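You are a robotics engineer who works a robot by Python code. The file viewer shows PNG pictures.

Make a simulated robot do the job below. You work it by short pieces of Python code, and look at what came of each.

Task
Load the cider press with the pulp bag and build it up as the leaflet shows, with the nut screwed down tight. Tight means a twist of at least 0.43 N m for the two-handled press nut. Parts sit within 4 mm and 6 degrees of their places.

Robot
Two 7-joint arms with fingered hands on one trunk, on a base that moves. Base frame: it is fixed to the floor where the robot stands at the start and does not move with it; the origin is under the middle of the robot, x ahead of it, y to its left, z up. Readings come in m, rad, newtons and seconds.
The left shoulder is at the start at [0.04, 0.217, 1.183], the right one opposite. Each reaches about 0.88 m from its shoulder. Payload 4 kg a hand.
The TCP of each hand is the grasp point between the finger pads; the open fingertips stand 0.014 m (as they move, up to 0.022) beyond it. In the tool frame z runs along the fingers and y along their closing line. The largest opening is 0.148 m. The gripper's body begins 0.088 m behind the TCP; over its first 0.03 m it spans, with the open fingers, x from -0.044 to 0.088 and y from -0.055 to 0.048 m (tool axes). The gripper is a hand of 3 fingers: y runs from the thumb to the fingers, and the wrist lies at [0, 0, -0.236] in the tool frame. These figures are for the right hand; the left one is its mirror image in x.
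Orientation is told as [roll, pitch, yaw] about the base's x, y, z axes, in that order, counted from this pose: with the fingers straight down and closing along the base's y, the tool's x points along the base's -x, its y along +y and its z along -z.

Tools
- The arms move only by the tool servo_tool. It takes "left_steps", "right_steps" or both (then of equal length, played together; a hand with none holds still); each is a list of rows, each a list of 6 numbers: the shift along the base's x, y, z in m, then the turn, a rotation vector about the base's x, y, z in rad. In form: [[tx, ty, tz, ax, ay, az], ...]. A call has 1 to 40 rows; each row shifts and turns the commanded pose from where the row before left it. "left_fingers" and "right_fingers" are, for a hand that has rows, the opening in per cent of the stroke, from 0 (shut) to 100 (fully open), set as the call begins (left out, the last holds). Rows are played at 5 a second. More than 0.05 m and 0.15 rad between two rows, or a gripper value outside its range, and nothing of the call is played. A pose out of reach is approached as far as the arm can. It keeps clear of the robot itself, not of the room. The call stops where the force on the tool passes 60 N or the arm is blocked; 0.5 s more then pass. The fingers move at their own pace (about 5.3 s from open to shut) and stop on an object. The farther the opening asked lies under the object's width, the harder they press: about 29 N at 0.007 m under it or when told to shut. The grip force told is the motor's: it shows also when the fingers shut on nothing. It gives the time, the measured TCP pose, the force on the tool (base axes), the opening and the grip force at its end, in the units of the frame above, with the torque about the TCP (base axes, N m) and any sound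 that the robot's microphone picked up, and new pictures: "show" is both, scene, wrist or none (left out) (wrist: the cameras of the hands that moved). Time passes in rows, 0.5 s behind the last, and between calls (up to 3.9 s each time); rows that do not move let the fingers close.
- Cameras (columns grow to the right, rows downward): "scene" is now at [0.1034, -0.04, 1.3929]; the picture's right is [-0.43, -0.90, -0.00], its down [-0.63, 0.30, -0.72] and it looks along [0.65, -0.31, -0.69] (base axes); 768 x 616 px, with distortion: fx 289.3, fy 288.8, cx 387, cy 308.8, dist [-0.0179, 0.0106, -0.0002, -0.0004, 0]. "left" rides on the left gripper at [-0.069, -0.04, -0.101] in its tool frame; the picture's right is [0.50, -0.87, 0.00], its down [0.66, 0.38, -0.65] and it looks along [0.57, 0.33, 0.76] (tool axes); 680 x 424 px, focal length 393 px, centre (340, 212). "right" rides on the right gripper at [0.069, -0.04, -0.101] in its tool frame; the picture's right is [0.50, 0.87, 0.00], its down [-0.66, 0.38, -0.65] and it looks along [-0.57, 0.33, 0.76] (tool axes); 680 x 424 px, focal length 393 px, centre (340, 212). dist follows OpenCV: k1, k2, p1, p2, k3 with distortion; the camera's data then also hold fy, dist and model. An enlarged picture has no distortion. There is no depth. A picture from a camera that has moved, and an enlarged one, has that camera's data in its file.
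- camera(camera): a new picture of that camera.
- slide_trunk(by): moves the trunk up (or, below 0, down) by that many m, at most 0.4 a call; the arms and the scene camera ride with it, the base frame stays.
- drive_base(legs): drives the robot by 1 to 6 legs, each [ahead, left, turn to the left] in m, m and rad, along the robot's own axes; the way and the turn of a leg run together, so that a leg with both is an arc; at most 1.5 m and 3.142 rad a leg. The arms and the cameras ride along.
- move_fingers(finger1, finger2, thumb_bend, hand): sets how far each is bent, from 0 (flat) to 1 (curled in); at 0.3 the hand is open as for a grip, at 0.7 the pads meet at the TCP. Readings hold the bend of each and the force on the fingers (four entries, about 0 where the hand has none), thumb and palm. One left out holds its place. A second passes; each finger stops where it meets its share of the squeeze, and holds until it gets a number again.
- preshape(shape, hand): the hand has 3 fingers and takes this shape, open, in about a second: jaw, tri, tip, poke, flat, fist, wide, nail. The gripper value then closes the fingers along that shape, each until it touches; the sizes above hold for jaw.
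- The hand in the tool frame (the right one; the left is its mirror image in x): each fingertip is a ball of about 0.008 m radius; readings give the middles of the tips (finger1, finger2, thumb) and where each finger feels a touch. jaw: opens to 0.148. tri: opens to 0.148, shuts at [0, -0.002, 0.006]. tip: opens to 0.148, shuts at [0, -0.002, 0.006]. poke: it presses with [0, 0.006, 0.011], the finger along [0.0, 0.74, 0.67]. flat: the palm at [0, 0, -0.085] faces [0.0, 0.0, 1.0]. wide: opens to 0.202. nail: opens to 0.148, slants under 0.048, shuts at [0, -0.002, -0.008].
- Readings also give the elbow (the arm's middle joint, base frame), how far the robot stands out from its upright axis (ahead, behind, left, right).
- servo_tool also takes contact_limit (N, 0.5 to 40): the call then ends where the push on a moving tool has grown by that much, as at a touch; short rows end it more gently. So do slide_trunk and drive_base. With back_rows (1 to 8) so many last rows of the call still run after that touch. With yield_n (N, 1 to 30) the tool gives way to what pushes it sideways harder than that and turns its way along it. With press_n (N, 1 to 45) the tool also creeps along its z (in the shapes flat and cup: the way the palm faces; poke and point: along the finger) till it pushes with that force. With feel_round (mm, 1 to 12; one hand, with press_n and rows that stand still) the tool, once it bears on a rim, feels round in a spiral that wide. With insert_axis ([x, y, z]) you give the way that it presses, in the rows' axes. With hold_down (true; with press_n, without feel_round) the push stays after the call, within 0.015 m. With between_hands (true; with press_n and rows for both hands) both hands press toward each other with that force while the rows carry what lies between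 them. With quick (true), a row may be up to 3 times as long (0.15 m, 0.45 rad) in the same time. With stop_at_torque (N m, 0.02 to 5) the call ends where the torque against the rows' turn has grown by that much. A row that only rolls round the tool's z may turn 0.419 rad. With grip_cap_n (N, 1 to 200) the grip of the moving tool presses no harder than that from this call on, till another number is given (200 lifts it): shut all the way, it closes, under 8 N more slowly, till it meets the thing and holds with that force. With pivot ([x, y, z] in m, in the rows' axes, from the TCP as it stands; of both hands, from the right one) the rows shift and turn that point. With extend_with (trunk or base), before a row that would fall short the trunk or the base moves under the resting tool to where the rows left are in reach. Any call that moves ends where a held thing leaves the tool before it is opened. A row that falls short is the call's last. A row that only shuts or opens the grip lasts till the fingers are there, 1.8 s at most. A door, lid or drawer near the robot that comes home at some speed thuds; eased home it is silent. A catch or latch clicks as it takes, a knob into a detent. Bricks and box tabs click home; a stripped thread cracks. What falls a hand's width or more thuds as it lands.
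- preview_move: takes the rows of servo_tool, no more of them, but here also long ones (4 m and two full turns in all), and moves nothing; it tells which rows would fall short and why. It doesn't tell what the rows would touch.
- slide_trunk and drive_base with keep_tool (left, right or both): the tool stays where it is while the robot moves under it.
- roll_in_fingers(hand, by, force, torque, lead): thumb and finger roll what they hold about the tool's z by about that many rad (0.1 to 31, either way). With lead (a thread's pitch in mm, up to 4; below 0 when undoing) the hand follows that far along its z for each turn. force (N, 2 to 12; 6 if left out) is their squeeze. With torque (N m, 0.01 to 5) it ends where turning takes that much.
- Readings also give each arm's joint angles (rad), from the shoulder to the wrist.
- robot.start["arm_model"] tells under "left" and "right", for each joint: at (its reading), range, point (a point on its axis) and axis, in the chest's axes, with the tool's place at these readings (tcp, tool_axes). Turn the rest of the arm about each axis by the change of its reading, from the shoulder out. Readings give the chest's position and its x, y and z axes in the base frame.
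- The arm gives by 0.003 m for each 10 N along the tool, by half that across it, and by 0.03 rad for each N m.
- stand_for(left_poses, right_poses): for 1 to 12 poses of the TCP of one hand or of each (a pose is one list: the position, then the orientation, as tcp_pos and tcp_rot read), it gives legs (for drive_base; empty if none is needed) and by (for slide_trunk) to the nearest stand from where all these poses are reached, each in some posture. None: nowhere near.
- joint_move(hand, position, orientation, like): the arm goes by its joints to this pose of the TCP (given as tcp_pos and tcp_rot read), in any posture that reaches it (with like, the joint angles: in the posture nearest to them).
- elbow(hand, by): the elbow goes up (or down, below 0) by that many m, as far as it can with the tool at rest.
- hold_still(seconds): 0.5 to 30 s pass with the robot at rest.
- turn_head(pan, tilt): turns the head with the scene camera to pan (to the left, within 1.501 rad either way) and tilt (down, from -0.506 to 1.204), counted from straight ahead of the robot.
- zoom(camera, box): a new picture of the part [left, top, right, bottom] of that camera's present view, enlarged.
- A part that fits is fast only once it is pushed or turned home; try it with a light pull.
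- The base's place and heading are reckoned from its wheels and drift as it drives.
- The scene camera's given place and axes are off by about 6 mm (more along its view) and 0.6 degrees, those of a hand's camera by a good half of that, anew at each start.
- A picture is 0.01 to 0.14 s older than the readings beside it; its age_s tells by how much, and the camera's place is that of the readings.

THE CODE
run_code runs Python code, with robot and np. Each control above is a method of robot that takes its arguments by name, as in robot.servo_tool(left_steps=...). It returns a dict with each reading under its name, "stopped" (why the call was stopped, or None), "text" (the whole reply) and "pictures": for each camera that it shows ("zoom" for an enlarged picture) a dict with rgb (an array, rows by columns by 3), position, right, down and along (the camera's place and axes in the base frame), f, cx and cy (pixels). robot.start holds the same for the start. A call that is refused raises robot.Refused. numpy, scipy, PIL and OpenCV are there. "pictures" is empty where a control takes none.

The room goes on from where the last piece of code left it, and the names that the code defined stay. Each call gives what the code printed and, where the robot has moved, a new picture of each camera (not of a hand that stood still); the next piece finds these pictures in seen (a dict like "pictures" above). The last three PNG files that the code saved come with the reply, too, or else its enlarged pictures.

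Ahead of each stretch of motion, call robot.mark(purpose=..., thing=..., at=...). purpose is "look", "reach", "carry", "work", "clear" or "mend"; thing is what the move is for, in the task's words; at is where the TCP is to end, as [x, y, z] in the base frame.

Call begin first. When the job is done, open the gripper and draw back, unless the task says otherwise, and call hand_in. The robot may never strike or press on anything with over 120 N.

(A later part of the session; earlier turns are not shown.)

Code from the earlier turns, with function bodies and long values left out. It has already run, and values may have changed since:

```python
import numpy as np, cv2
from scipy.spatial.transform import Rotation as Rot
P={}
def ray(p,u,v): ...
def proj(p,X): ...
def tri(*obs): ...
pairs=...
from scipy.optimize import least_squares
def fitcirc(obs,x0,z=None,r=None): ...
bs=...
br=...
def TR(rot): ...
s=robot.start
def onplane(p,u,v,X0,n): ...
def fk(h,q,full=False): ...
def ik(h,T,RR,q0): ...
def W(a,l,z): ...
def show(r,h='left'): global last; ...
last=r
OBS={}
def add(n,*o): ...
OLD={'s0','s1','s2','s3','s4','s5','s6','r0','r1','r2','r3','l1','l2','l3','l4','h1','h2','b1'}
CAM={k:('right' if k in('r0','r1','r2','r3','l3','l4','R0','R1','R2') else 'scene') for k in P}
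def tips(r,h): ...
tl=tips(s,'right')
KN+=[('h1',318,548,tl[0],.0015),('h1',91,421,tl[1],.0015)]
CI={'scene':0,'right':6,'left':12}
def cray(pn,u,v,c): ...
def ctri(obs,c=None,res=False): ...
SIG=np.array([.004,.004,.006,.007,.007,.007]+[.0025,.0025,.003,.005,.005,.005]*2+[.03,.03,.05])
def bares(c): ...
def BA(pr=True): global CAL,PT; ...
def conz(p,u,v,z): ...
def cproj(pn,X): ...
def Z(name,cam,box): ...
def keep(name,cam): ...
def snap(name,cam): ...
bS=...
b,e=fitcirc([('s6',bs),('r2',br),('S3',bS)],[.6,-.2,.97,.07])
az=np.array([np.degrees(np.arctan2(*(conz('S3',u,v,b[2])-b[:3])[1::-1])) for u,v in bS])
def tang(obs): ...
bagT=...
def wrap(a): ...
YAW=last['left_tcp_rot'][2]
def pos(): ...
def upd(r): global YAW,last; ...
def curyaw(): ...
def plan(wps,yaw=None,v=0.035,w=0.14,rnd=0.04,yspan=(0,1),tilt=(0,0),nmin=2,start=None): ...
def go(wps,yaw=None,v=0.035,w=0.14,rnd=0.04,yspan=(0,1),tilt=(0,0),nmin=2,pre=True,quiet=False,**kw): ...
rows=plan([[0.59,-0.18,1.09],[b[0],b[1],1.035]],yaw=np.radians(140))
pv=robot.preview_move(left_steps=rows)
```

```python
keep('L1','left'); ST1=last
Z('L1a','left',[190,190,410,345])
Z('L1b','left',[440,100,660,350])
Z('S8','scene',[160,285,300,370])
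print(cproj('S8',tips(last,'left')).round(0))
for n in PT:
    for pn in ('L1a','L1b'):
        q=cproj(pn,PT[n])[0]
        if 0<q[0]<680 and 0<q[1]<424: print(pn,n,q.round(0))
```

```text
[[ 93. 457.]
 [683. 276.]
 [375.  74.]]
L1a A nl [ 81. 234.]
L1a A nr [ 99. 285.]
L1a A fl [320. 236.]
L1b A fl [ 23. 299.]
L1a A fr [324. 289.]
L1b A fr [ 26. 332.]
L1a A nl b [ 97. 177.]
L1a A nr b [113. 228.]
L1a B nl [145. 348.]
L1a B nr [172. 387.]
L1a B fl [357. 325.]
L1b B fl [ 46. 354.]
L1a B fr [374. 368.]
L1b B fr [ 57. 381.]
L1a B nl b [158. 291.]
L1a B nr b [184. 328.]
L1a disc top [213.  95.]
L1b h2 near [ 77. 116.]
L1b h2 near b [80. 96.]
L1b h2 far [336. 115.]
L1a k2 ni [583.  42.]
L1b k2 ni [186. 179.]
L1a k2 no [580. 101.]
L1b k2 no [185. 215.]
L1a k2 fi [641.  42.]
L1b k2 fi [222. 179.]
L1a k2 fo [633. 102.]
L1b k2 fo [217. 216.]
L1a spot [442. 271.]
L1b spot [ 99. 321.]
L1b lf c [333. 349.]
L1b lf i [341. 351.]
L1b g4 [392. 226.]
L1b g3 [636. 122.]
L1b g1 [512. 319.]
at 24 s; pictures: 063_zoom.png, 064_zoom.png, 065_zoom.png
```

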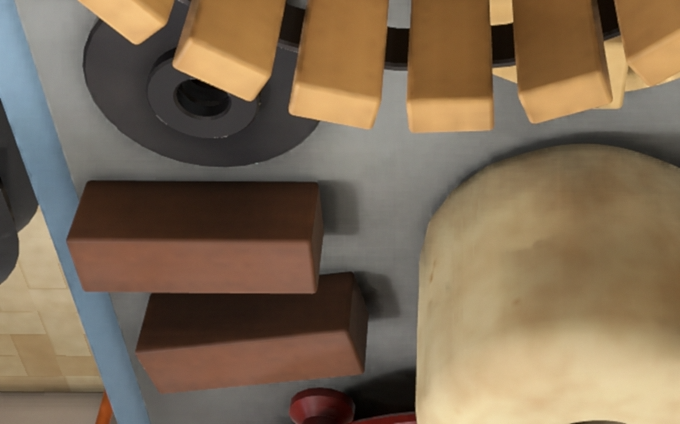

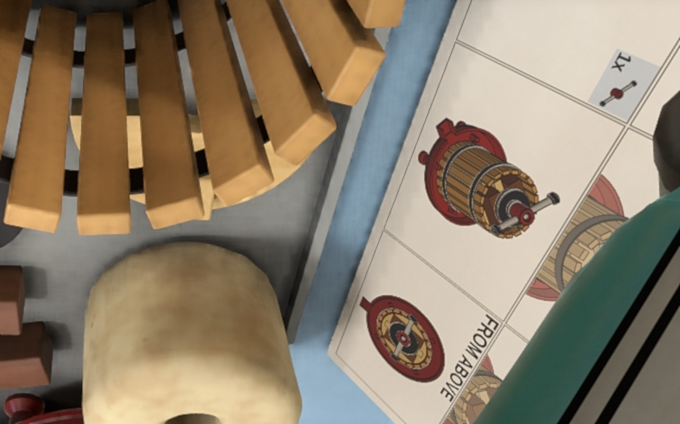

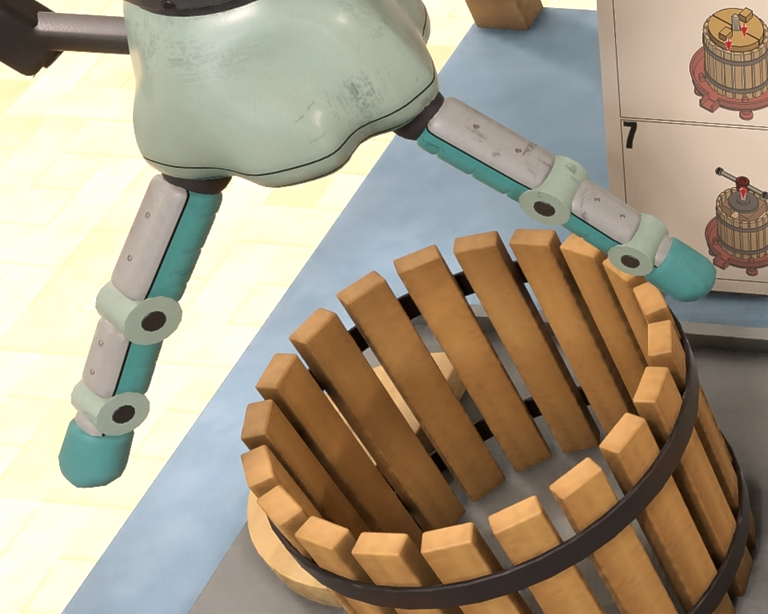

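```python
for k,v in {'A nl':(67,239),'A nr':(84,291),'A fl':(313,240),'A fr':(316,294),'A nl b':(86,181),'B nl':(135,352),'B nr':(159,392),'B fl':(350,331),'B fr':(365,373),'disc top':(203,98)}.items(): add(k,('L1a',*v))
for k,v in {'h2 near':(70,115),'lf c':(328,355),'lf i':(336,355),'g4':(385,230),'g3':(628,125),'g1':(505,323)}.items(): add(k,('L1b',*v))
tl=tips(last,'left'); KN+=[('S8',92,458,tl[0],.001),('S8',686,272,tl[1],.001)]
bL=[(150,60),(160,114),(186,158),(219,191),(258,215),(298,228),(340,231),(381,226),(422,211),(458,186),(490,148),(511,99),(514,45)]
# match stave tops between the views
def staveid(p,u,v):
    X=conz(p,u,v,b[2])-b[:3]; return int(round((np.degrees(np.arctan2(X[1],X[0]))-12.5)/18))%20
for p,l in (('s6',bs),('r2',br),('S3',bS),('L1',bL)):
    for u,v in l: add('st%d'%staveid(p,u,v),(p,u,v))
BA()
print(fitcirc([('s6',bs),('r2',br),('S3',bS),('L1',bL)],[.6,-.2,.97,.07]))
```

```text
cal [0.006, -0.0027, 0.0047, -0.0055, -0.0104, 0.0038, -0.0062, 0.0029, -0.0009, 0.0008, 0.0022, 0.0013, 0.0025, 0.0005, 0.0018, 0.0059, 0.001, -0.0032, -0.0023, -0.0023, -0.0044] rms 0.54
sd [0.0013, 0.0012, 0.0012, 0.0018, 0.0018, 0.0014, 0.0022, 0.0014, 0.0013, 0.0022, 0.0021, 0.0015, 0.0012, 0.0012, 0.0009, 0.0019, 0.002, 0.0025, 0.001, 0.0016, 0.0012]
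A nl [ 0.5046 -0.4876  0.8593] [0.4, 0.7, 0.5, 0.2]
A nr [ 0.5101 -0.5206  0.8593] [0.0, 1.0, 1.4, 0.6]
A fl [ 0.6003 -0.4718  0.8587] [0.9, 0.2, 0.6, 0.9]
A fr [ 0.605  -0.5048  0.8598] [0.7, 0.2, 0.4, 0.6]
A nl b [ 0.5036 -0.4876  0.8279] [0.3, 0.5, 0.2, 0.2]
A nr b [ 0.5091 -0.5201  0.8276] [0.3, 0.4, 0.3]
B nl [ 0.5297 -0.5608  0.8596] [0.2, 0.5, 0.6, 0.2]
B nr [ 0.5407 -0.5921  0.8592] [0.5, 0.8, 0.3, 0.6]
B fl [ 0.6216 -0.529   0.8588] [0.8, 0.2, 0.6, 0.9]
B fr [ 0.6326 -0.5603  0.8588] [0.4, 0.2, 0.1, 0.1]
B nl b [ 0.5286 -0.5612  0.8286] [0.1, 0.1, 0.1]
B nr b [ 0.5405 -0.5922  0.8261] [0.5, 0.4, 0.1]
disc top [ 0.5537 -0.4157  0.8448] [0.6, 0.3, 0.3, 0.3]
nut top [ 0.4767 -0.1832  0.859 ] [0.0, 0.6, 0.7]
knob+ [ 0.4624 -0.1017  0.8496] [0.3, 0.9, 0.6]
knob- [ 0.4894 -0.2645  0.8493] [0.0, 0.3, 0.3]
h2 near [ 0.6148 -0.3338  0.8454] [1.2, 0.8, 0.2, 0.9]
h2 near b [ 0.6153 -0.3336  0.8281] [0.5, 0.4, 0.1]
h2 far [ 0.7516 -0.3112  0.844 ] [0.1, 0.1]
k2 ni [ 0.6775 -0.3537  0.8628] [0.6, 0.5, 0.5]
k2 no [ 0.6841 -0.3821  0.8601] [1.0, 0.7, 0.4]
k2 fi [ 0.6967 -0.3501  0.8631] [0.9, 0.5, 0.5]
k2 fo [ 0.7022 -0.3785  0.8615] [0.7, 0.6, 0.7]
spot [ 0.6493 -0.4733  0.8692] [0.1, 0.0, 0.0]
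sp top [ 0.6965 -0.7     1.0715] [0.2, 0.2]
sp base [ 0.6955 -0.6993  0.8679] [0.9, 1.2, 1.1]
spout L [ 0.5486 -0.7054  0.8813] [0.9, 0.5, 0.6]
spout R [ 0.5541 -0.7401  0.8815] [0.8, 0.3, 0.8]
lf c [ 0.8495 -0.5419  0.8184] [0.5, 0.4, 0.6]
lf i [ 0.8506 -0.532   0.8261] [0.5, 0.7, 0.1]
g4 [ 0.8299 -0.3993  0.8257] [1.2, 0.4, 1.5, 0.8, 0.5]
g3 [ 0.8501 -0.2591  0.9017] [0.1, 0.5, 0.1, 0.5]
g1 [ 0.8724 -0.3919  0.9014] [0.5, 0.8, 0.1, 0.3]
mat c [ 0.428  -0.0653  0.8271] [0.7, 1.0, 0.6]
shelf R [ 0.8724 -0.8718  1.2435] [0.9, 0.9]
st8 [ 0.5383 -0.1801  0.9785] [0.4, 1.3, 1.0]
st9 [ 0.5326 -0.2034  0.9783] [0.4, 0.5, 0.9, 0.2]
st10 [ 0.534  -0.2273  0.9781] [0.2, 0.2, 0.5, 0.4]
st11 [ 0.5428 -0.2495  0.9776] [0.2, 0.2, 0.4, 0.1]
st12 [ 0.5581 -0.2682  0.9779] [1.3, 0.5, 0.5, 1.0]
st13 [ 0.579  -0.2811  0.9775] [0.8, 0.3, 0.1, 0.6]
st14 [ 0.602  -0.287   0.9772] [1.2, 0.2, 0.7, 0.8]
st15 [ 0.6259 -0.2858  0.9765] [1.1, 0.9, 0.4, 0.9]
st16 [ 0.6471 -0.2768  0.9773] [0.6, 0.5, 0.8, 0.3]
st17 [ 0.6658 -0.2619  0.9773] [0.2, 0.3, 0.4]
st18 [ 0.6787 -0.2417  0.9778] [0.8, 0.3, 0.7]
st19 [ 0.6857 -0.2183  0.9775] [0.5, 0.2, 0.6]
st0 [ 0.6844 -0.194   0.9774] [0.5, 1.1, 0.5, 0.5]
st4 [ 0.6158 -0.1346  0.9778] [0.2, 0.8, 0.6]
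st5 [ 0.5922 -0.1355  0.9776] [0.5, 0.4, 0.7]
st6 [ 0.5698 -0.1444  0.9777] [0.3, 0.5, 0.7]
st7 [ 0.5508 -0.1599  0.9786] [0.2, 1.2, 1.1]
st3 [ 0.6388 -0.1407  0.9778] [0.2, 0.2]
st2 [ 0.6604 -0.1525  0.977 ] [0.0, 0.0]
st1 [ 0.6751 -0.1722  0.9782] [1.0, 0.6, 0.6]
[0.8, 1.2, 1.6, 4.8, 0.9, 0.9, 0.6, 1.2]
(array([ 0.6092, -0.2105,  0.9773,  0.0768]), 0.0006)
at 24 s; pictures: none, as the robot has not moved
```

```python
r=go([[0.6092,-0.2105,0.970]],yaw=np.radians(129.5),v=0.02,left_fingers=93)
r=robot.servo_tool(left_steps=[[0]*6]*5,left_fingers=0,grip_cap_n=25); show(r)
Z('t1','scene',[165,295,315,410])
```

```text
t 25.3 stopped None
  tcp_pos [0.6082, -0.2117, 0.972]
  tcp_rot [-0.002, 0.004, 2.259]
  ft_force [-0.2, 0.3, 0.6]
  moment [0.01, -0.03, 0.0]
  opening 0.1869
  gripper_force 0.1
  bend [0.13, 0.13, 0.09]
  finger forces [0.0, 0.0, 0.1, 0.0, 0.0, 0.0]
  fingertips [[-0.0881, 0.0508, -0.0074], [0.0878, 0.051, -0.0072], [0.0003, -0.1013, -0.0074]]
  joint angles [1.316, 1.073, -1.426, 1.806, -2.286, 1.833, 0.675]
  elbow [0.3546, -0.0843, 1.23]
  left joints allow a turn about the tool's z of [3.84, -2.618]
  chest [0.2114, -0.6406, 1.2733] [0.2061, -0.6463, 0.166]
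t 27.5 stopped None
  tcp_pos [0.6092, -0.2103, 0.9735]
  tcp_rot [-0.002, 0.006, 2.259]
  ft_force [-2.2, -0.1, 3.3]
  moment [-0.08, 0.0, 0.02]
  opening 0.1628
  gripper_force 24.7
  bend [0.25, 0.24, 0.18]
  finger forces [25.8, 25.6, 0.0, 0.0, 24.9, 0.0]
  fingertips [[-0.0765, 0.0434, 0.0025], [0.0779, 0.0453, 0.0014], [-0.0004, -0.0885, 0.0013]]
  joint angles [1.316, 1.073, -1.424, 1.806, -2.283, 1.833, 0.674]
  elbow [0.3543, -0.0878, 1.2281]
  left_mean force [-0.62, -0.12, 1.44]
  left_touch [[-0.0707, 0.0404, -0.0075], [0.0738, 0.0416, -0.0054], [-0.0003, -0.0841, -0.0069]]
  right_mean force [0.19, 0.05, 0.1]
  left joints allow a turn about the tool's z of [3.84, -2.618]
  chest [0.2123, -0.6415, 1.2743] [0.2061, -0.6463, 0.166]
at 28 s; pictures: scene, left, 068_zoom.png
```

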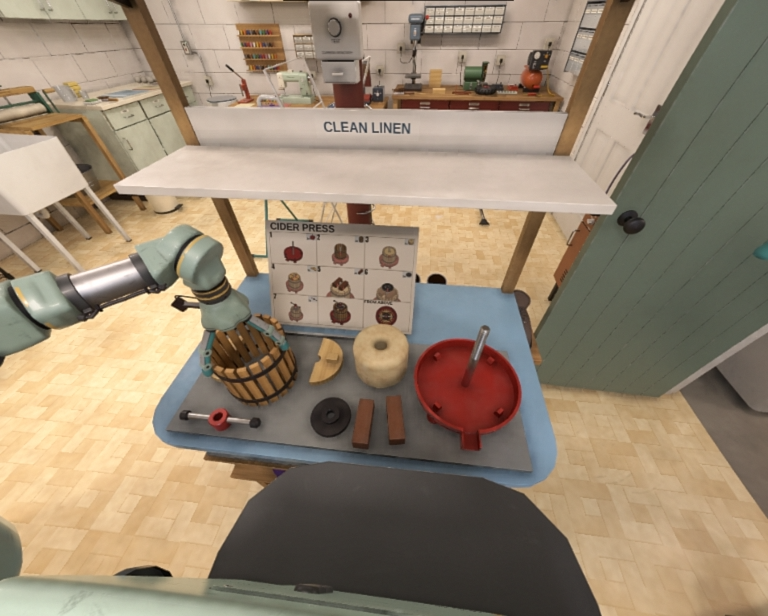

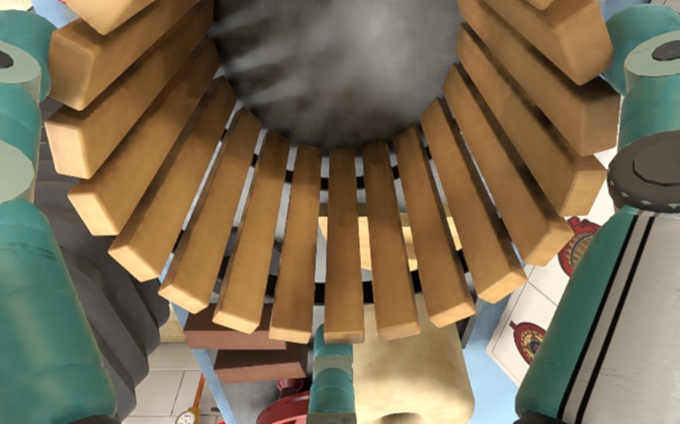

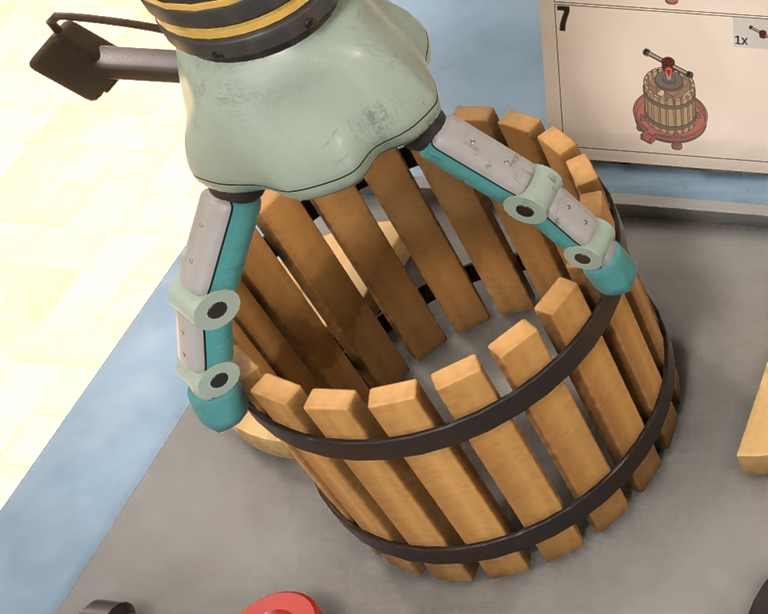

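```python
keep('L2','left'); ST2=last
robot.mark(purpose='carry',thing='slatted basket',at=[0.696,-0.6995,1.014])
p0=pos()
r=go([p0+[0,0,0.04]],v=0.012)
tz=np.array([t for t in r['left_touch'] if t is not None])[:,2]; print(tz)
rows=plan([[0.60,-0.23,1.13],[0.64,-0.55,1.25],[0.696,-0.6995,1.245]],yaw=np.radians(126),rnd=0.1); print(len(rows))
print(robot.preview_move(left_steps=rows)['text'])
```

```text
t 29.1 stopped None
  tcp_pos [0.6099, -0.2097, 1.0105]
  tcp_rot [-0.001, -0.003, 2.258]
  ft_force [-0.7, -0.4, -5.8]
  moment [-0.01, 0.02, -0.02]
  opening 0.162
  gripper_force 24.8
  bend [0.26, 0.24, 0.18]
  finger forces [26.4, 25.7, 0.1, 0.0, 27.4, 0.1]
  fingertips [[-0.0754, 0.0428, 0.0023], [0.0783, 0.0432, 0.001], [0.0001, -0.0908, 0.0011]]
  joint angles [1.408, 1.08, -1.429, 1.826, -2.279, 1.936, 0.635]
  elbow [0.3565, -0.0855, 1.2479]
  left_touch [[-0.0703, 0.0399, -0.007], [0.0729, 0.0406, -0.0061], [0.0, -0.0844, -0.0069]]
  left joints allow a turn about the tool's z of [3.84, -2.793]
  chest [0.2131, -0.6411, 1.2746] [0.2061, -0.6463, 0.166]
[-0.007  -0.0061 -0.0069]
20
every row is in reach
left fingertips at the last pose, as now bent (base frame): [[0.616, -0.664, 1.244], [0.706, -0.789, 1.245], [0.769, -0.647, 1.244]]
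at 29 s; pictures: scene, left
```

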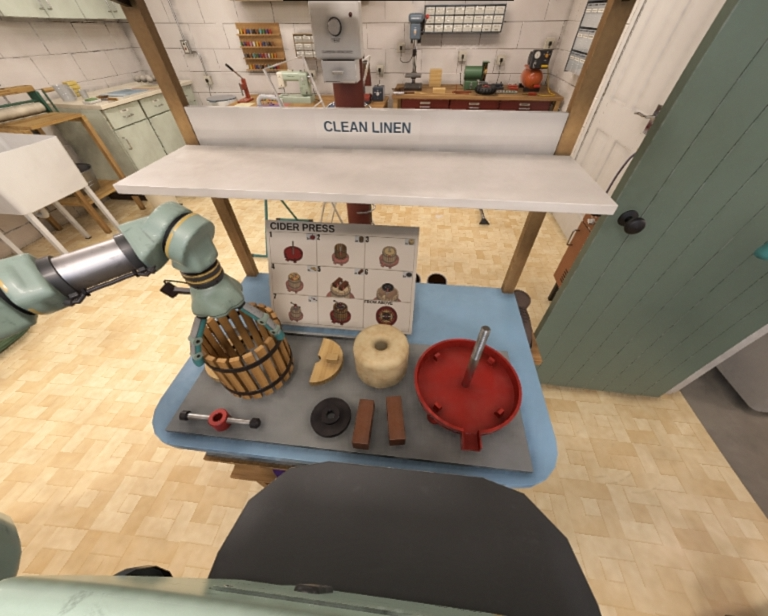

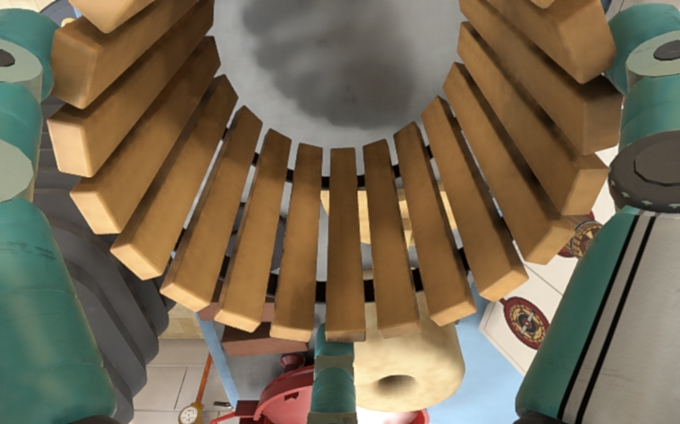

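```python
r=go([[0.60,-0.23,1.13],[0.64,-0.53,1.255],[0.696,-0.6995,1.25],[0.696,-0.6995,1.17]],yaw=np.radians(126),rnd=[0.1,0.08,0.04],v=0.03)
snap('L3','left'); ST3=last
print(cproj('L3',[PT['sp top'],PT['sp base']]))
```

```text
t 34.9 stopped None
  tcp_pos [0.6964, -0.7017, 1.1695]
  tcp_rot [0.006, -0.001, 2.2]
  ft_force [0.1, -0.2, -6.8]
  moment [-0.01, 0.03, 0.02]
  opening 0.1615
  gripper_force 25.0
  bend [0.26, 0.24, 0.18]
  finger forces [23.9, 25.2, 0.0, 0.0, 28.5, 0.1]
  fingertips [[-0.0754, 0.0428, 0.0023], [0.0783, 0.0432, 0.001], [0.0001, -0.0908, 0.0011]]
  joint angles [1.758, -0.169, -1.375, 1.183, -2.255, 2.236, 1.051]
  elbow [0.5699, -0.4555, 1.3483]
  left_touch [[-0.0705, 0.0397, -0.0066], [0.0732, 0.0402, -0.0059], [0.0, -0.0854, -0.0063]]
  left joints allow a turn about the tool's z of [4.189, -2.269]
  chest [0.2146, -0.6445, 1.2727] [0.2061, -0.6463, 0.166]
[[336.67473372  70.95701643]
 [338.69644221 -16.00003204]]
at 35 s; pictures: scene, left
```

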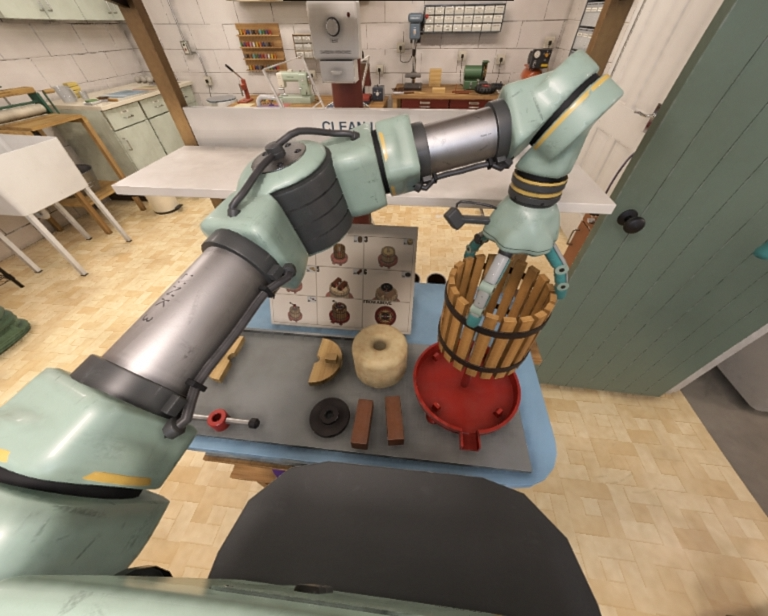

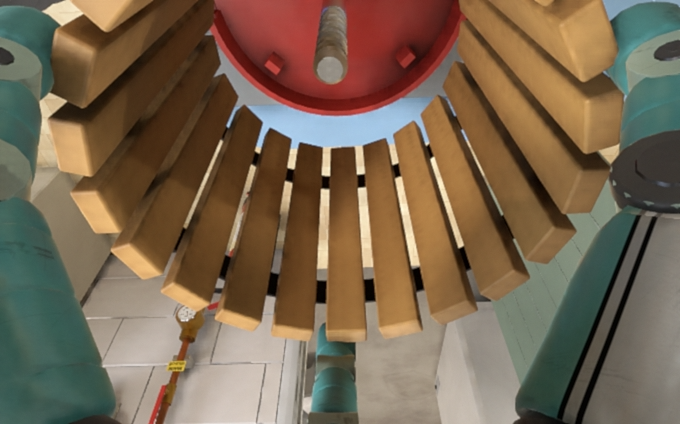

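```python
Z('L3a','left',[200,0,480,175])
Z('S9','scene',[405,240,580,455])
Z('R3','right',[385,55,590,330])
print(cproj('S9',tips(last,'left')), cproj('S9',[PT['sp base'],PT['spout L'],PT['spout R']]),cproj('R3',[PT['sp base'],PT['spout L'],PT['spout R']]))
```

```text
[[327.19362611 230.86997657]
 [571.61993808 152.99830292]
 [315.20680219  49.21188242]] [[301.24402459 409.49877968]
 [294.8216995  587.23153361]
 [346.78777078 592.89460458]] [[359.57899494 145.90844823]
 [494.84206424  37.40377344]
 [466.91465551  17.17075594]]
at 35 s; pictures: 076_zoom.png, 077_zoom.png, 078_zoom.png
```

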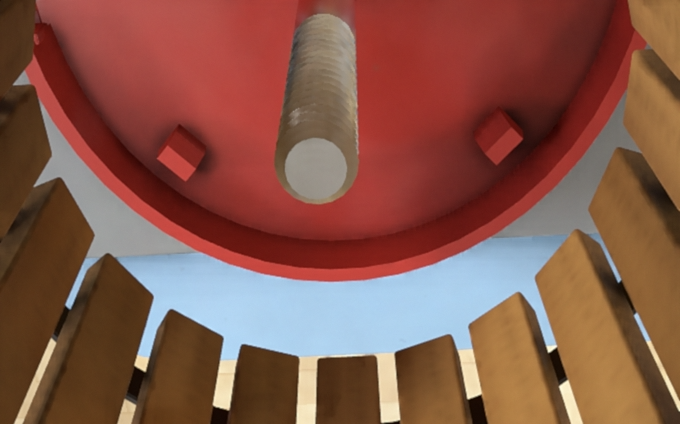

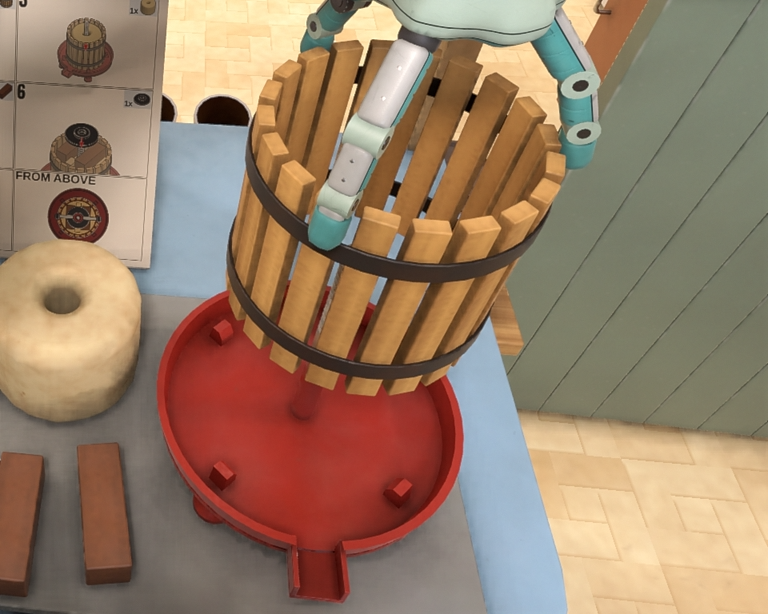

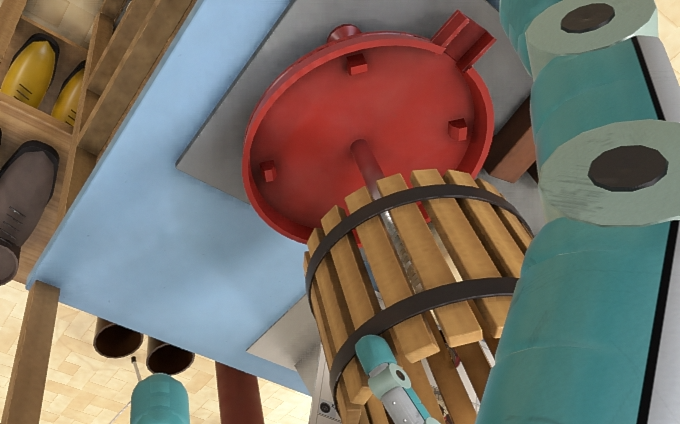

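```python
zb=pos()[2]+0.0063-0.15
inn=[(35,85),(51,155),(61,178),(94,236),(108,254),(154,296),(171,309),(223,337),(242,345),(298,356),(318,358),(376,355),(396,352),(452,335),(469,324),(520,292),(535,277),(578,229),(589,210),(618,147),(623,124),(632,51)]
print('left free z',fitcirc([('L3a',inn)],[.7,-.7,1.02,.07],r=0.072),'fixed z',fitcirc([('L3a',inn)],[.7,-.7,1.02,.07],z=zb))
print('sp top by left',conz('L3a',316,168,1.0715), ctri(OBS['sp top']+[('L3a',316,168)]))
rimL=[(27,75),(80,162),(150,225),(240,270),(332,282),(440,262),(540,203),(610,120)]
rimS=[(135,250),(160,178),(230,113),(330,89),(520,163),(590,255),(613,335),(590,425),(520,490),(290,492),(200,425),(150,330)]
rimR=[(245,150),(262,100),(310,58),(375,40),(495,125),(488,165),(260,210),(290,237)]
print('tray rim scene+right',fitcirc([('S1',rimS),('R2',[(20,172),(120,197),(240,184),(340,141),(440,62),(470,20)])],[.7,-.7,.89,.115]))
print('tray rim left',fitcirc([('L3a',rimL)],[.7,-.7,.89,.115],z=0.889))
print('basket bottom scene',fitcirc([('S9',[(247,341),(260,349),(270,361),(294,374),(305,381),(335,390),(346,393),(377,396),(388,393),(416,390),(424,386),(449,374)])],[.7,-.7,1.02,.08],r=0.0815))
print('basket bottom right',fitcirc([('R3',[(322,220),(338,205),(346,196),(366,186),(376,179),(401,173),(411,170),(437,170),(446,170),(470,174)])],[.7,-.7,1.02,.08],z=zb,r=0.0815))
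bS9=[(382,216),(432,226),(478,224),(519,213),(545,193),(555,166),(547,136),(529,106),(501,83),(462,63),(345,46),(313,55),(286,70),(269,92),(265,117),(271,143),(294,172)]
print('basket top scene',fitcirc([('S9',bS9)],[.7,-.7,1.17,.08],r=0.0768))
```

```text
left free z (array([ 0.6958, -0.6998,  1.0286,  0.072 ]), 0.0003) fixed z (array([ 0.6959, -0.7006,  1.0258,  0.0728]), 0.0003)
sp top by left [ 0.6930836  -0.69953715  1.0715    ] (array([ 0.6949, -0.6999,  1.0722]), [0.4, 1.6, 1.9])
tray rim scene+right (array([ 0.6933, -0.6992,  0.8877,  0.1199]), 0.0015)
tray rim left (array([ 0.6926, -0.6993,  0.889 ,  0.1199]), 0.0005)
basket bottom scene (array([ 0.6783, -0.695 ,  1.0591,  0.0815]), 0.0007)
basket bottom right (array([ 0.7002, -0.7002,  1.0258,  0.0815]), 0.0009)
basket top scene (array([ 0.7037, -0.7017,  1.1723,  0.0768]), 0.0011)
at 35 s; pictures: none, as the robot has not moved
```

```python
r=go([[0.6936,-0.7005,1.04]],yaw=np.radians(126),v=0.025)
r=go([[0.6936,-0.7005,1.004]],yaw=np.radians(126),v=0.005,contact_limit=8)
Z('t2','scene',[405,290,560,455]); Z('t3','right',[385,55,590,270])
```

```text
t 38.0 stopped None
  tcp_pos [0.6938, -0.6982, 1.0408]
  tcp_rot [0.0, -0.001, 2.199]
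  ft_force [0.0, 0.7, -6.2]
  moment [0.0, 0.01, -0.02]
  opening 0.1614
  gripper_force 24.7
  bend [0.25, 0.24, 0.18]
  finger forces [23.1, 25.5, 0.0, 0.0, 29.4, 0.0]
  fingertips [[-0.0773, 0.0437, 0.002], [0.0783, 0.0432, 0.001], [0.0001, -0.0908, 0.0011]]
  joint angles [1.494, -0.134, -1.436, 1.318, -2.391, 2.08, 1.199]
  elbow [0.5753, -0.4406, 1.2498]
  left_touch [[-0.0721, 0.0402, -0.0065], [0.0732, 0.0418, -0.006], [0.0004, -0.0852, -0.0058]]
  left joints allow a turn about the tool's z of [4.363, -2.094]
  chest [0.2142, -0.6442, 1.2717] [0.2061, -0.6463, 0.166]
t 40.4 stopped stopped in row 10 (left hand): the force on the tool changed by as much as was asked; the commanded pose now lies on the row's line, as far along as the tool got
  tcp_pos [0.6931, -0.7013, 1.0141]
  tcp_rot [-0.001, 0.005, 2.201]
  ft_force [-0.4, 0.2, -2.7]
  moment [-0.11, -0.1, 0.02]
  opening 0.1614
  gripper_force 25.3
  bend [0.25, 0.24, 0.18]
  finger forces [22.5, 25.5, 0.0, 0.1, 29.6, 0.0]
  fingertips [[-0.0773, 0.0437, 0.002], [0.0783, 0.0432, 0.001], [0.0001, -0.0908, 0.0011]]
  joint angles [1.445, -0.141, -1.459, 1.306, -2.412, 2.033, 1.215]
  elbow [0.5768, -0.4456, 1.2321]
  left_touch [[-0.0725, 0.0399, -0.0069], [0.0734, 0.0411, -0.0067], [0.0008, -0.0835, -0.0066]]
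  left joints allow a turn about the tool's z of [4.363, -1.92]
  stopped in row 10 (left hand) the force on the tool changed by as much as was asked; the commanded pose now lies on the row's line, as far along as the tool got
  chest [0.2141, -0.6443, 1.2717] [0.2061, -0.6463, 0.166]
at 40 s; pictures: scene, left, 081_zoom.png, 082_zoom.png
```

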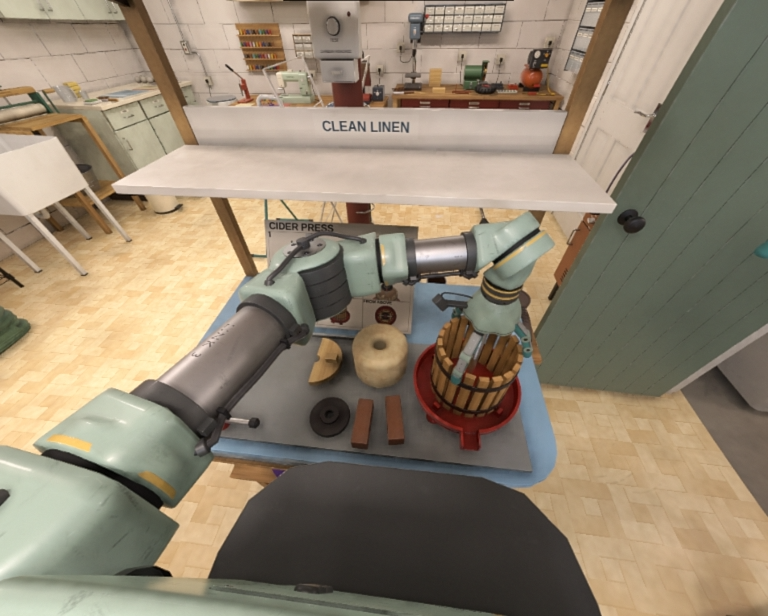

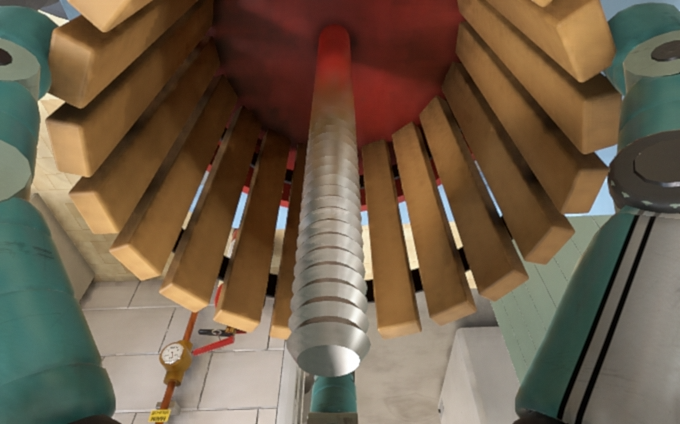

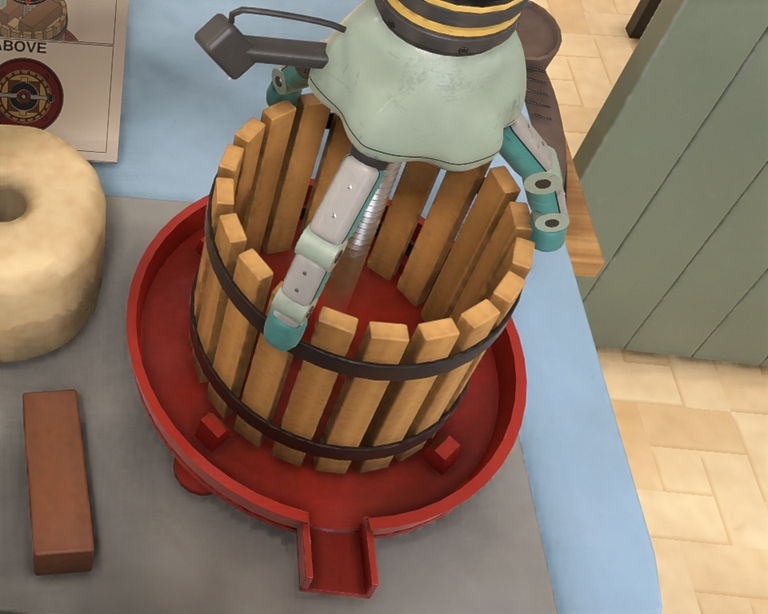

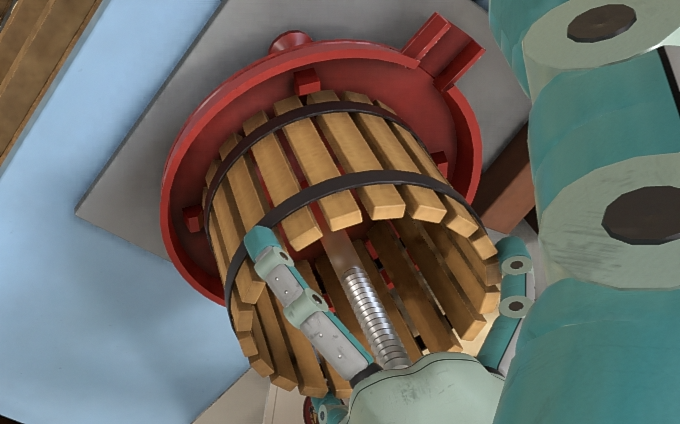

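```python
snap('L4','left'); ST4=last
Z('L4a','left',[200,0,480,175]); Z('L4b','left',[220,240,450,390])
print(ctri([('L3a',316,168),('L4',329,361)]))
print('sp base',conz('L4',333,38,0.870))
print('basket bottom',fitcirc([('L4a',[(u-3,v-2) for u,v in inn])],[.7,-.7,.87,.07],z=0.870))
```

```text
(array([ 0.6929, -0.6991,  1.0728]), [0.2, 0.2])
sp base [ 0.6914698  -0.69858112  0.87      ]
basket bottom (array([ 0.6933, -0.7006,  0.87  ,  0.0726]), 0.0003)
at 40 s; pictures: 085_zoom.png, 086_zoom.png
```

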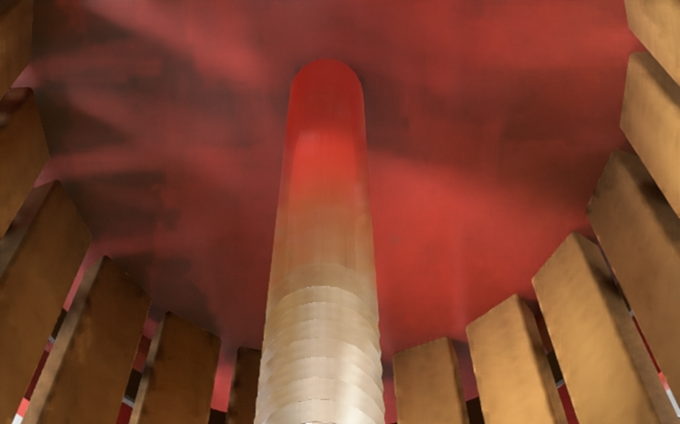

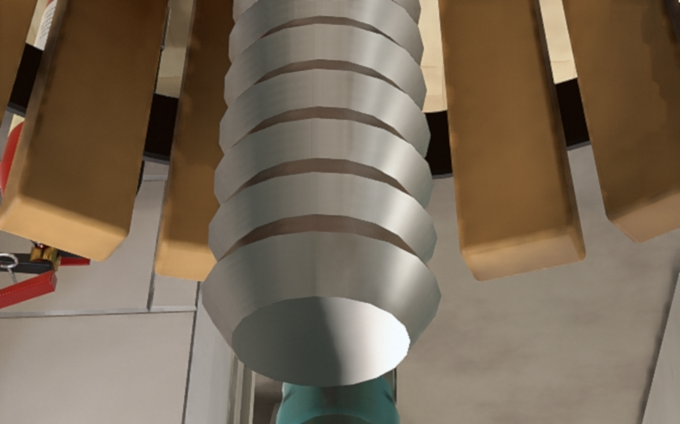

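```python
SP=np.array([0.6929,-0.6991,1.0728])
sil=[('b1',[(172,210),(190,163),(245,121),(300,102),(355,96),(420,102),(500,131),(560,172),(581,215)]),
('S4',[(342,240),(352,185),(390,138),(450,103),(520,89),(590,101),(660,150),(692,205)]),
('r3',[(47,240),(58,285),(110,345),(180,378),(240,386),(310,372),(345,338)]),
('R2',[(335,362),(370,388),(430,398),(500,388)]),
('L1',[(329,345),(345,369),(390,382),(430,375),(453,350),(456,332)])]
def f(q):
    cx,cy,Rr,H,rho=q; th=np.linspace(0,2*np.pi,720); C=np.c_[cx+(Rr-rho)*np.cos(th),cy+(Rr-rho)*np.sin(th),np.full(720,H-rho)]
    e=[]
    for p,l in sil:
        for u,v in l:
            o,d=cray(p,u,v,CAL); e.append(np.linalg.norm(np.cross(C-o,d),axis=1).min()-rho)
    for p,u,v,sg in bagT:
        o,d=cray(p,u,v,CAL); n=np.array([-d[1],d[0]]);n/=np.linalg.norm(n); e.append(n@(np.array([cx,cy])-o[:2])+sg*Rr)
    return e
so=least_squares(f,[.715,-.49,.067,.933,.012],x_scale=.01); print(so.x.round(4),np.std(so.fun))
print('shelf',conz('S0',115,184,1.2435),conz('S0',617,205,1.2435))
o,d=cray('L4b',320,340,CAL); dd=d.copy();dd[2]=0;dd/=np.linalg.norm(dd)
print('spindle r',tang([('L4b',202,295,1),('L4b',441,295,-1),('L3a',275,165,1),('L3a',359,160,-1),('S6',390,125,-1),('S6',513,140,1)]))
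for v in (231,171,118,68,24):
    o,d=cray('L4b',320,v,CAL); X0=SP-dd*0.0088; print((o+d*((X0-o)@dd)/(d@dd)).round(4))
```

```text
[ 0.7153 -0.4899  0.0667  0.9292  0.0134] 0.000823173513506096
shelf [0.72933578 0.0552126  1.2435    ] [ 0.87455256 -0.87233852  1.2435    ]
spindle r (array([ 0.693 , -0.6994, -0.0087]), array([ 0.0004,  0.0002, -0.0003, -0.0004,  0.0002, -0.0002]))
[ 0.6917 -0.6904  1.0695]
[ 0.6916 -0.6904  1.0645]
[ 0.6915 -0.6904  1.0597]
[ 0.6914 -0.6904  1.0547]
[ 0.6913 -0.6904  1.0499]
at 40 s; pictures: none, as the robot has not moved
```

```python
r=go([pos()+[-0.0007,0.0012,-0.001]],yaw=np.radians(126),v=0.005,quiet=True)
robot.mark(purpose='clear',thing='slatted basket',at=[0.693,-0.70,1.11])
r=robot.servo_tool(left_steps=[[0]*6]*2,left_fingers=90); show(r)
robot.mark(purpose='reach',thing='pulp bag',at=[0.714,-0.490,0.92])
r=go([[0.690,-0.70,1.115],[0.690,-0.50,1.10],[0.713,-0.49,0.985]],yaw=np.radians(126),rnd=[0.04,0.06],left_fingers=86)
snap('L5','left')
```

```text
t 42.8 stopped None
  tcp_pos [0.6925, -0.7003, 1.0138]
  tcp_rot [-0.006, -0.005, 2.2]
  ft_force [1.1, -0.7, -0.2]
  moment [0.02, 0.0, 0.0]
  opening 0.1817
  gripper_force 0.0
  bend [0.16, 0.15, 0.1]
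  finger forces [0.0, 0.0, 0.0, 0.1, 0.1, 0.0]
  fingertips [[-0.0847, 0.0489, -0.0051], [0.0853, 0.0503, -0.006], [-0.0001, -0.0995, -0.0044]]
  joint angles [1.447, -0.141, -1.466, 1.304, -2.41, 2.037, 1.211]
  elbow [0.5732, -0.4454, 1.2336]
  left_mean force [0.39, -0.46, -0.47]
  right_mean force [-0.1, 0.08, 0.05]
  left joints allow a turn about the tool's z of [4.363, -2.094]
  chest [0.2128, -0.6446, 1.2725] [0.2061, -0.6463, 0.166]
t 46.1 stopped None
  tcp_pos [0.7128, -0.4867, 0.9844]
  tcp_rot [0.004, -0.001, 2.197]
  ft_force [-0.2, 0.5, -0.4]
  moment [-0.01, 0.01, -0.02]
  opening 0.1741
  gripper_force 0.0
  bend [0.19, 0.19, 0.15]
  finger forces [0.1, 0.1, 0.0, 0.0, 0.1, 0.0]
  fingertips [[-0.0823, 0.0479, -0.0016], [0.0823, 0.0477, -0.002], [-0.0003, -0.0958, -0.0013]]
  joint angles [1.422, 0.365, -1.484, 1.566, -2.349, 1.957, 1.016]
  elbow [0.5389, -0.2655, 1.216]
  left joints allow a turn about the tool's z of [4.189, -2.269]
  chest [0.2129, -0.6424, 1.2668] [0.2061, -0.6463, 0.166]
at 46 s; pictures: scene, left
```

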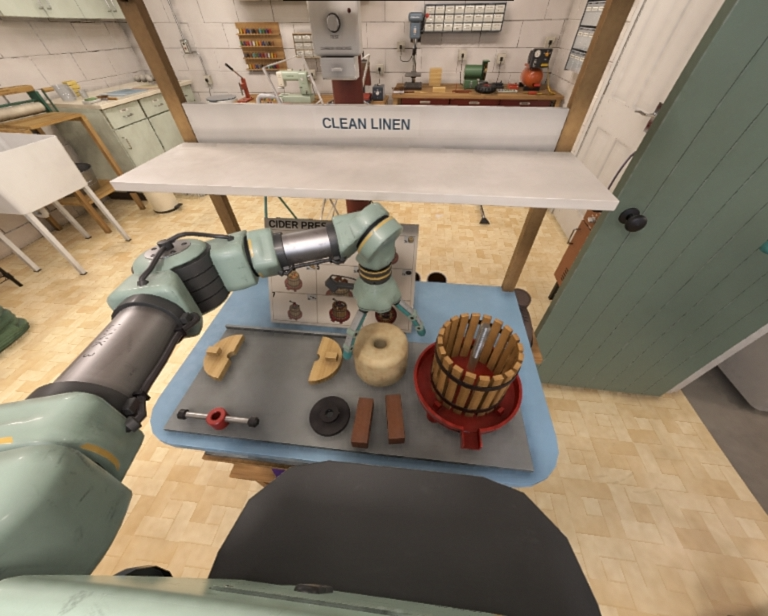

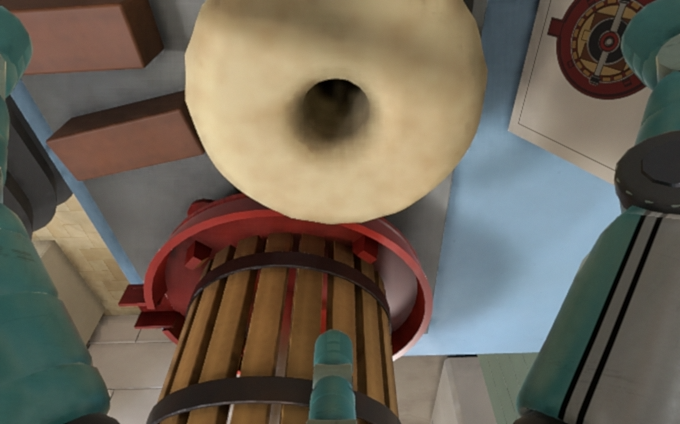

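```python
sil5=[(203,8),(186,55),(186,100),(205,155),(240,192),(290,217),(335,223),(380,216),(425,196),(465,155),(485,100),(486,55),(470,12)]
def f5(q):
    cx,cy,H=q;Rr=.0667;rho=.0134; th=np.linspace(0,2*np.pi,720); C=np.c_[cx+(Rr-rho)*np.cos(th),cy+(Rr-rho)*np.sin(th),np.full(720,H-rho)]
    return [np.linalg.norm(np.cross(C-cray('L5',u,v,CAL)[0],cray('L5',u,v,CAL)[1]),axis=1).min()-rho for u,v in sil5]
so=least_squares(f5,[.715,-.49,.929],x_scale=.01); print(so.x.round(4),np.std(so.fun))
bagc=so.x
print('hole',[conz('L5',u,v,0.922).round(4) for u,v in [(304,105),(369,105),(336,78)]])
assert np.hypot(bagc[0]-.714,bagc[1]+.49)<.005 and abs(bagc[2]-.93)<.005
r=go([[bagc[0],bagc[1],0.921]],yaw=np.radians(126),v=0.02,left_fingers=77)
r=robot.servo_tool(left_steps=[[0]*6]*4,left_fingers=0,grip_cap_n=20); show(r)
Z('t1','scene',[325,290,445,400])
```

```text
[ 0.7131 -0.4907  0.9298] 0.0004995257124763207
hole [array([ 0.6991, -0.4879,  0.922 ]), array([ 0.7275, -0.4848,  0.922 ]), array([ 0.7119, -0.4743,  0.922 ])]
t 47.9 stopped None
  tcp_pos [0.7132, -0.4928, 0.9215]
  tcp_rot [0.004, -0.001, 2.197]
  ft_force [0.3, -1.2, -0.9]
  moment [0.0, -0.03, 0.0]
  opening 0.1545
  gripper_force 0.2
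  bend [0.28, 0.27, 0.24]
  finger forces [0.0, 0.1, 0.1, 0.1, 0.2, 0.1]
  fingertips [[-0.0742, 0.0422, 0.004], [0.0744, 0.0431, 0.0039], [0.0001, -0.086, 0.0043]]
  joint angles [1.309, 0.34, -1.508, 1.51, -2.402, 1.852, 1.042]
  elbow [0.5352, -0.2725, 1.1773]
  left joints allow a turn about the tool's z of [4.189, -2.269]
  chest [0.2129, -0.6424, 1.2668] [0.2061, -0.6463, 0.166]
t 50.2 stopped None
  tcp_pos [0.7132, -0.4926, 0.9217]
  tcp_rot [0.001, -0.001, 2.195]
  ft_force [0.0, 0.5, 0.4]
  moment [0.01, -0.04, -0.09]
  opening 0.1273
  gripper_force 19.9
  bend [0.36, 0.37, 0.35]
  finger forces [18.0, 18.3, 0.1, 0.0, 17.9, 0.1]
  fingertips [[-0.0624, 0.0346, 0.0065], [0.0596, 0.0348, 0.006], [-0.0001, -0.0731, 0.0065]]
  joint angles [1.311, 0.34, -1.51, 1.511, -2.402, 1.852, 1.04]
  elbow [0.5344, -0.2719, 1.1737]
  left_mean force [-0.22, -0.01, 0.1]
  left_touch [[-0.0571, 0.0339, 0.0055], [0.0559, 0.0321, 0.0063], [-0.0013, -0.0686, 0.001]]
  right_mean force [-0.04, 0.12, 0.02]
  left joints allow a turn about the tool's z of [4.189, -2.269]
  chest [0.2129, -0.6424, 1.2668] [0.2061, -0.6463, 0.166]
at 50 s; pictures: scene, left, 094_zoom.png
```

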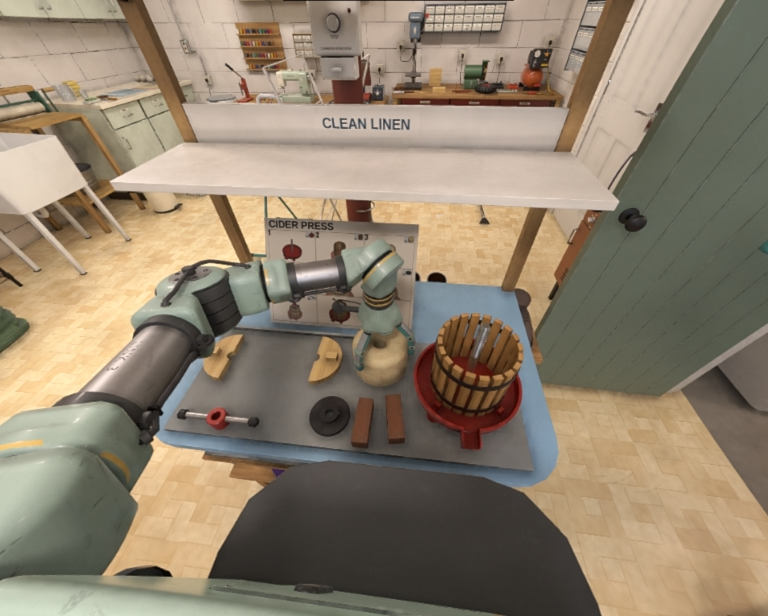

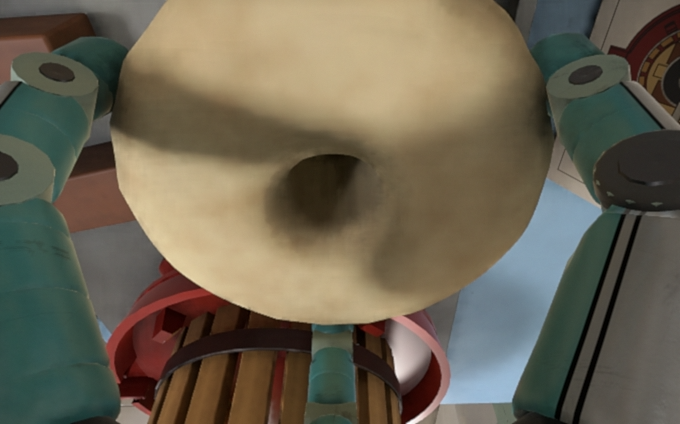

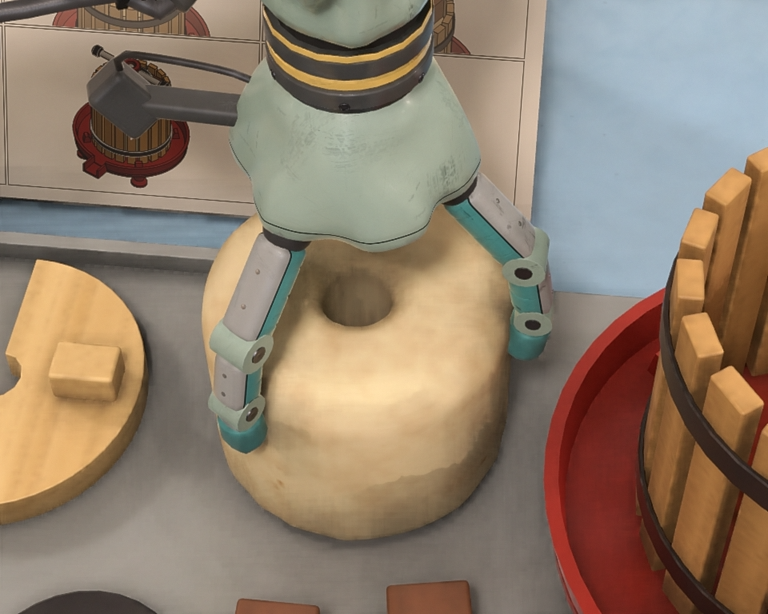

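```python
robot.mark(purpose='carry',thing='pulp bag',at=[0.693,-0.70,1.035])
r=go([[0.712,-0.4926,0.96],[0.68,-0.50,1.13],[0.683,-0.59,1.205],[SP[0],SP[1]-0.001,1.185]],yaw=np.radians(126),rnd=[0.03,0.06,0.05],v=0.028)
snap('L6','left')
Z('S10','scene',[420,230,570,400]); Z('R4','right',[420,180,590,350])
```

```text
t 54.4 stopped None
  tcp_pos [0.6944, -0.6994, 1.1823]
  tcp_rot [-0.002, 0.0, 2.205]
  ft_force [-0.1, -0.1, -13.7]
  moment [-0.03, 0.03, -0.02]
  opening 0.1274
  gripper_force 20.1
  bend [0.36, 0.37, 0.35]
  finger forces [18.7, 19.7, 0.0, 0.0, 17.8, 0.0]
  fingertips [[-0.0609, 0.0355, 0.0078], [0.0596, 0.0348, 0.006], [0.0003, -0.0721, 0.0064]]
  joint angles [1.789, -0.162, -1.381, 1.197, -2.232, 2.241, 1.066]
  elbow [0.5672, -0.4516, 1.3544]
  left_touch [[-0.0566, 0.0339, 0.005], [0.0557, 0.0324, 0.0062], [-0.001, -0.067, 0.0005]]
  left joints allow a turn about the tool's z of [4.189, -2.269]
  chest [0.2153, -0.644, 1.2744] [0.2061, -0.6463, 0.166]
at 54 s; pictures: scene, left, 098_zoom.png, 099_zoom.png
```

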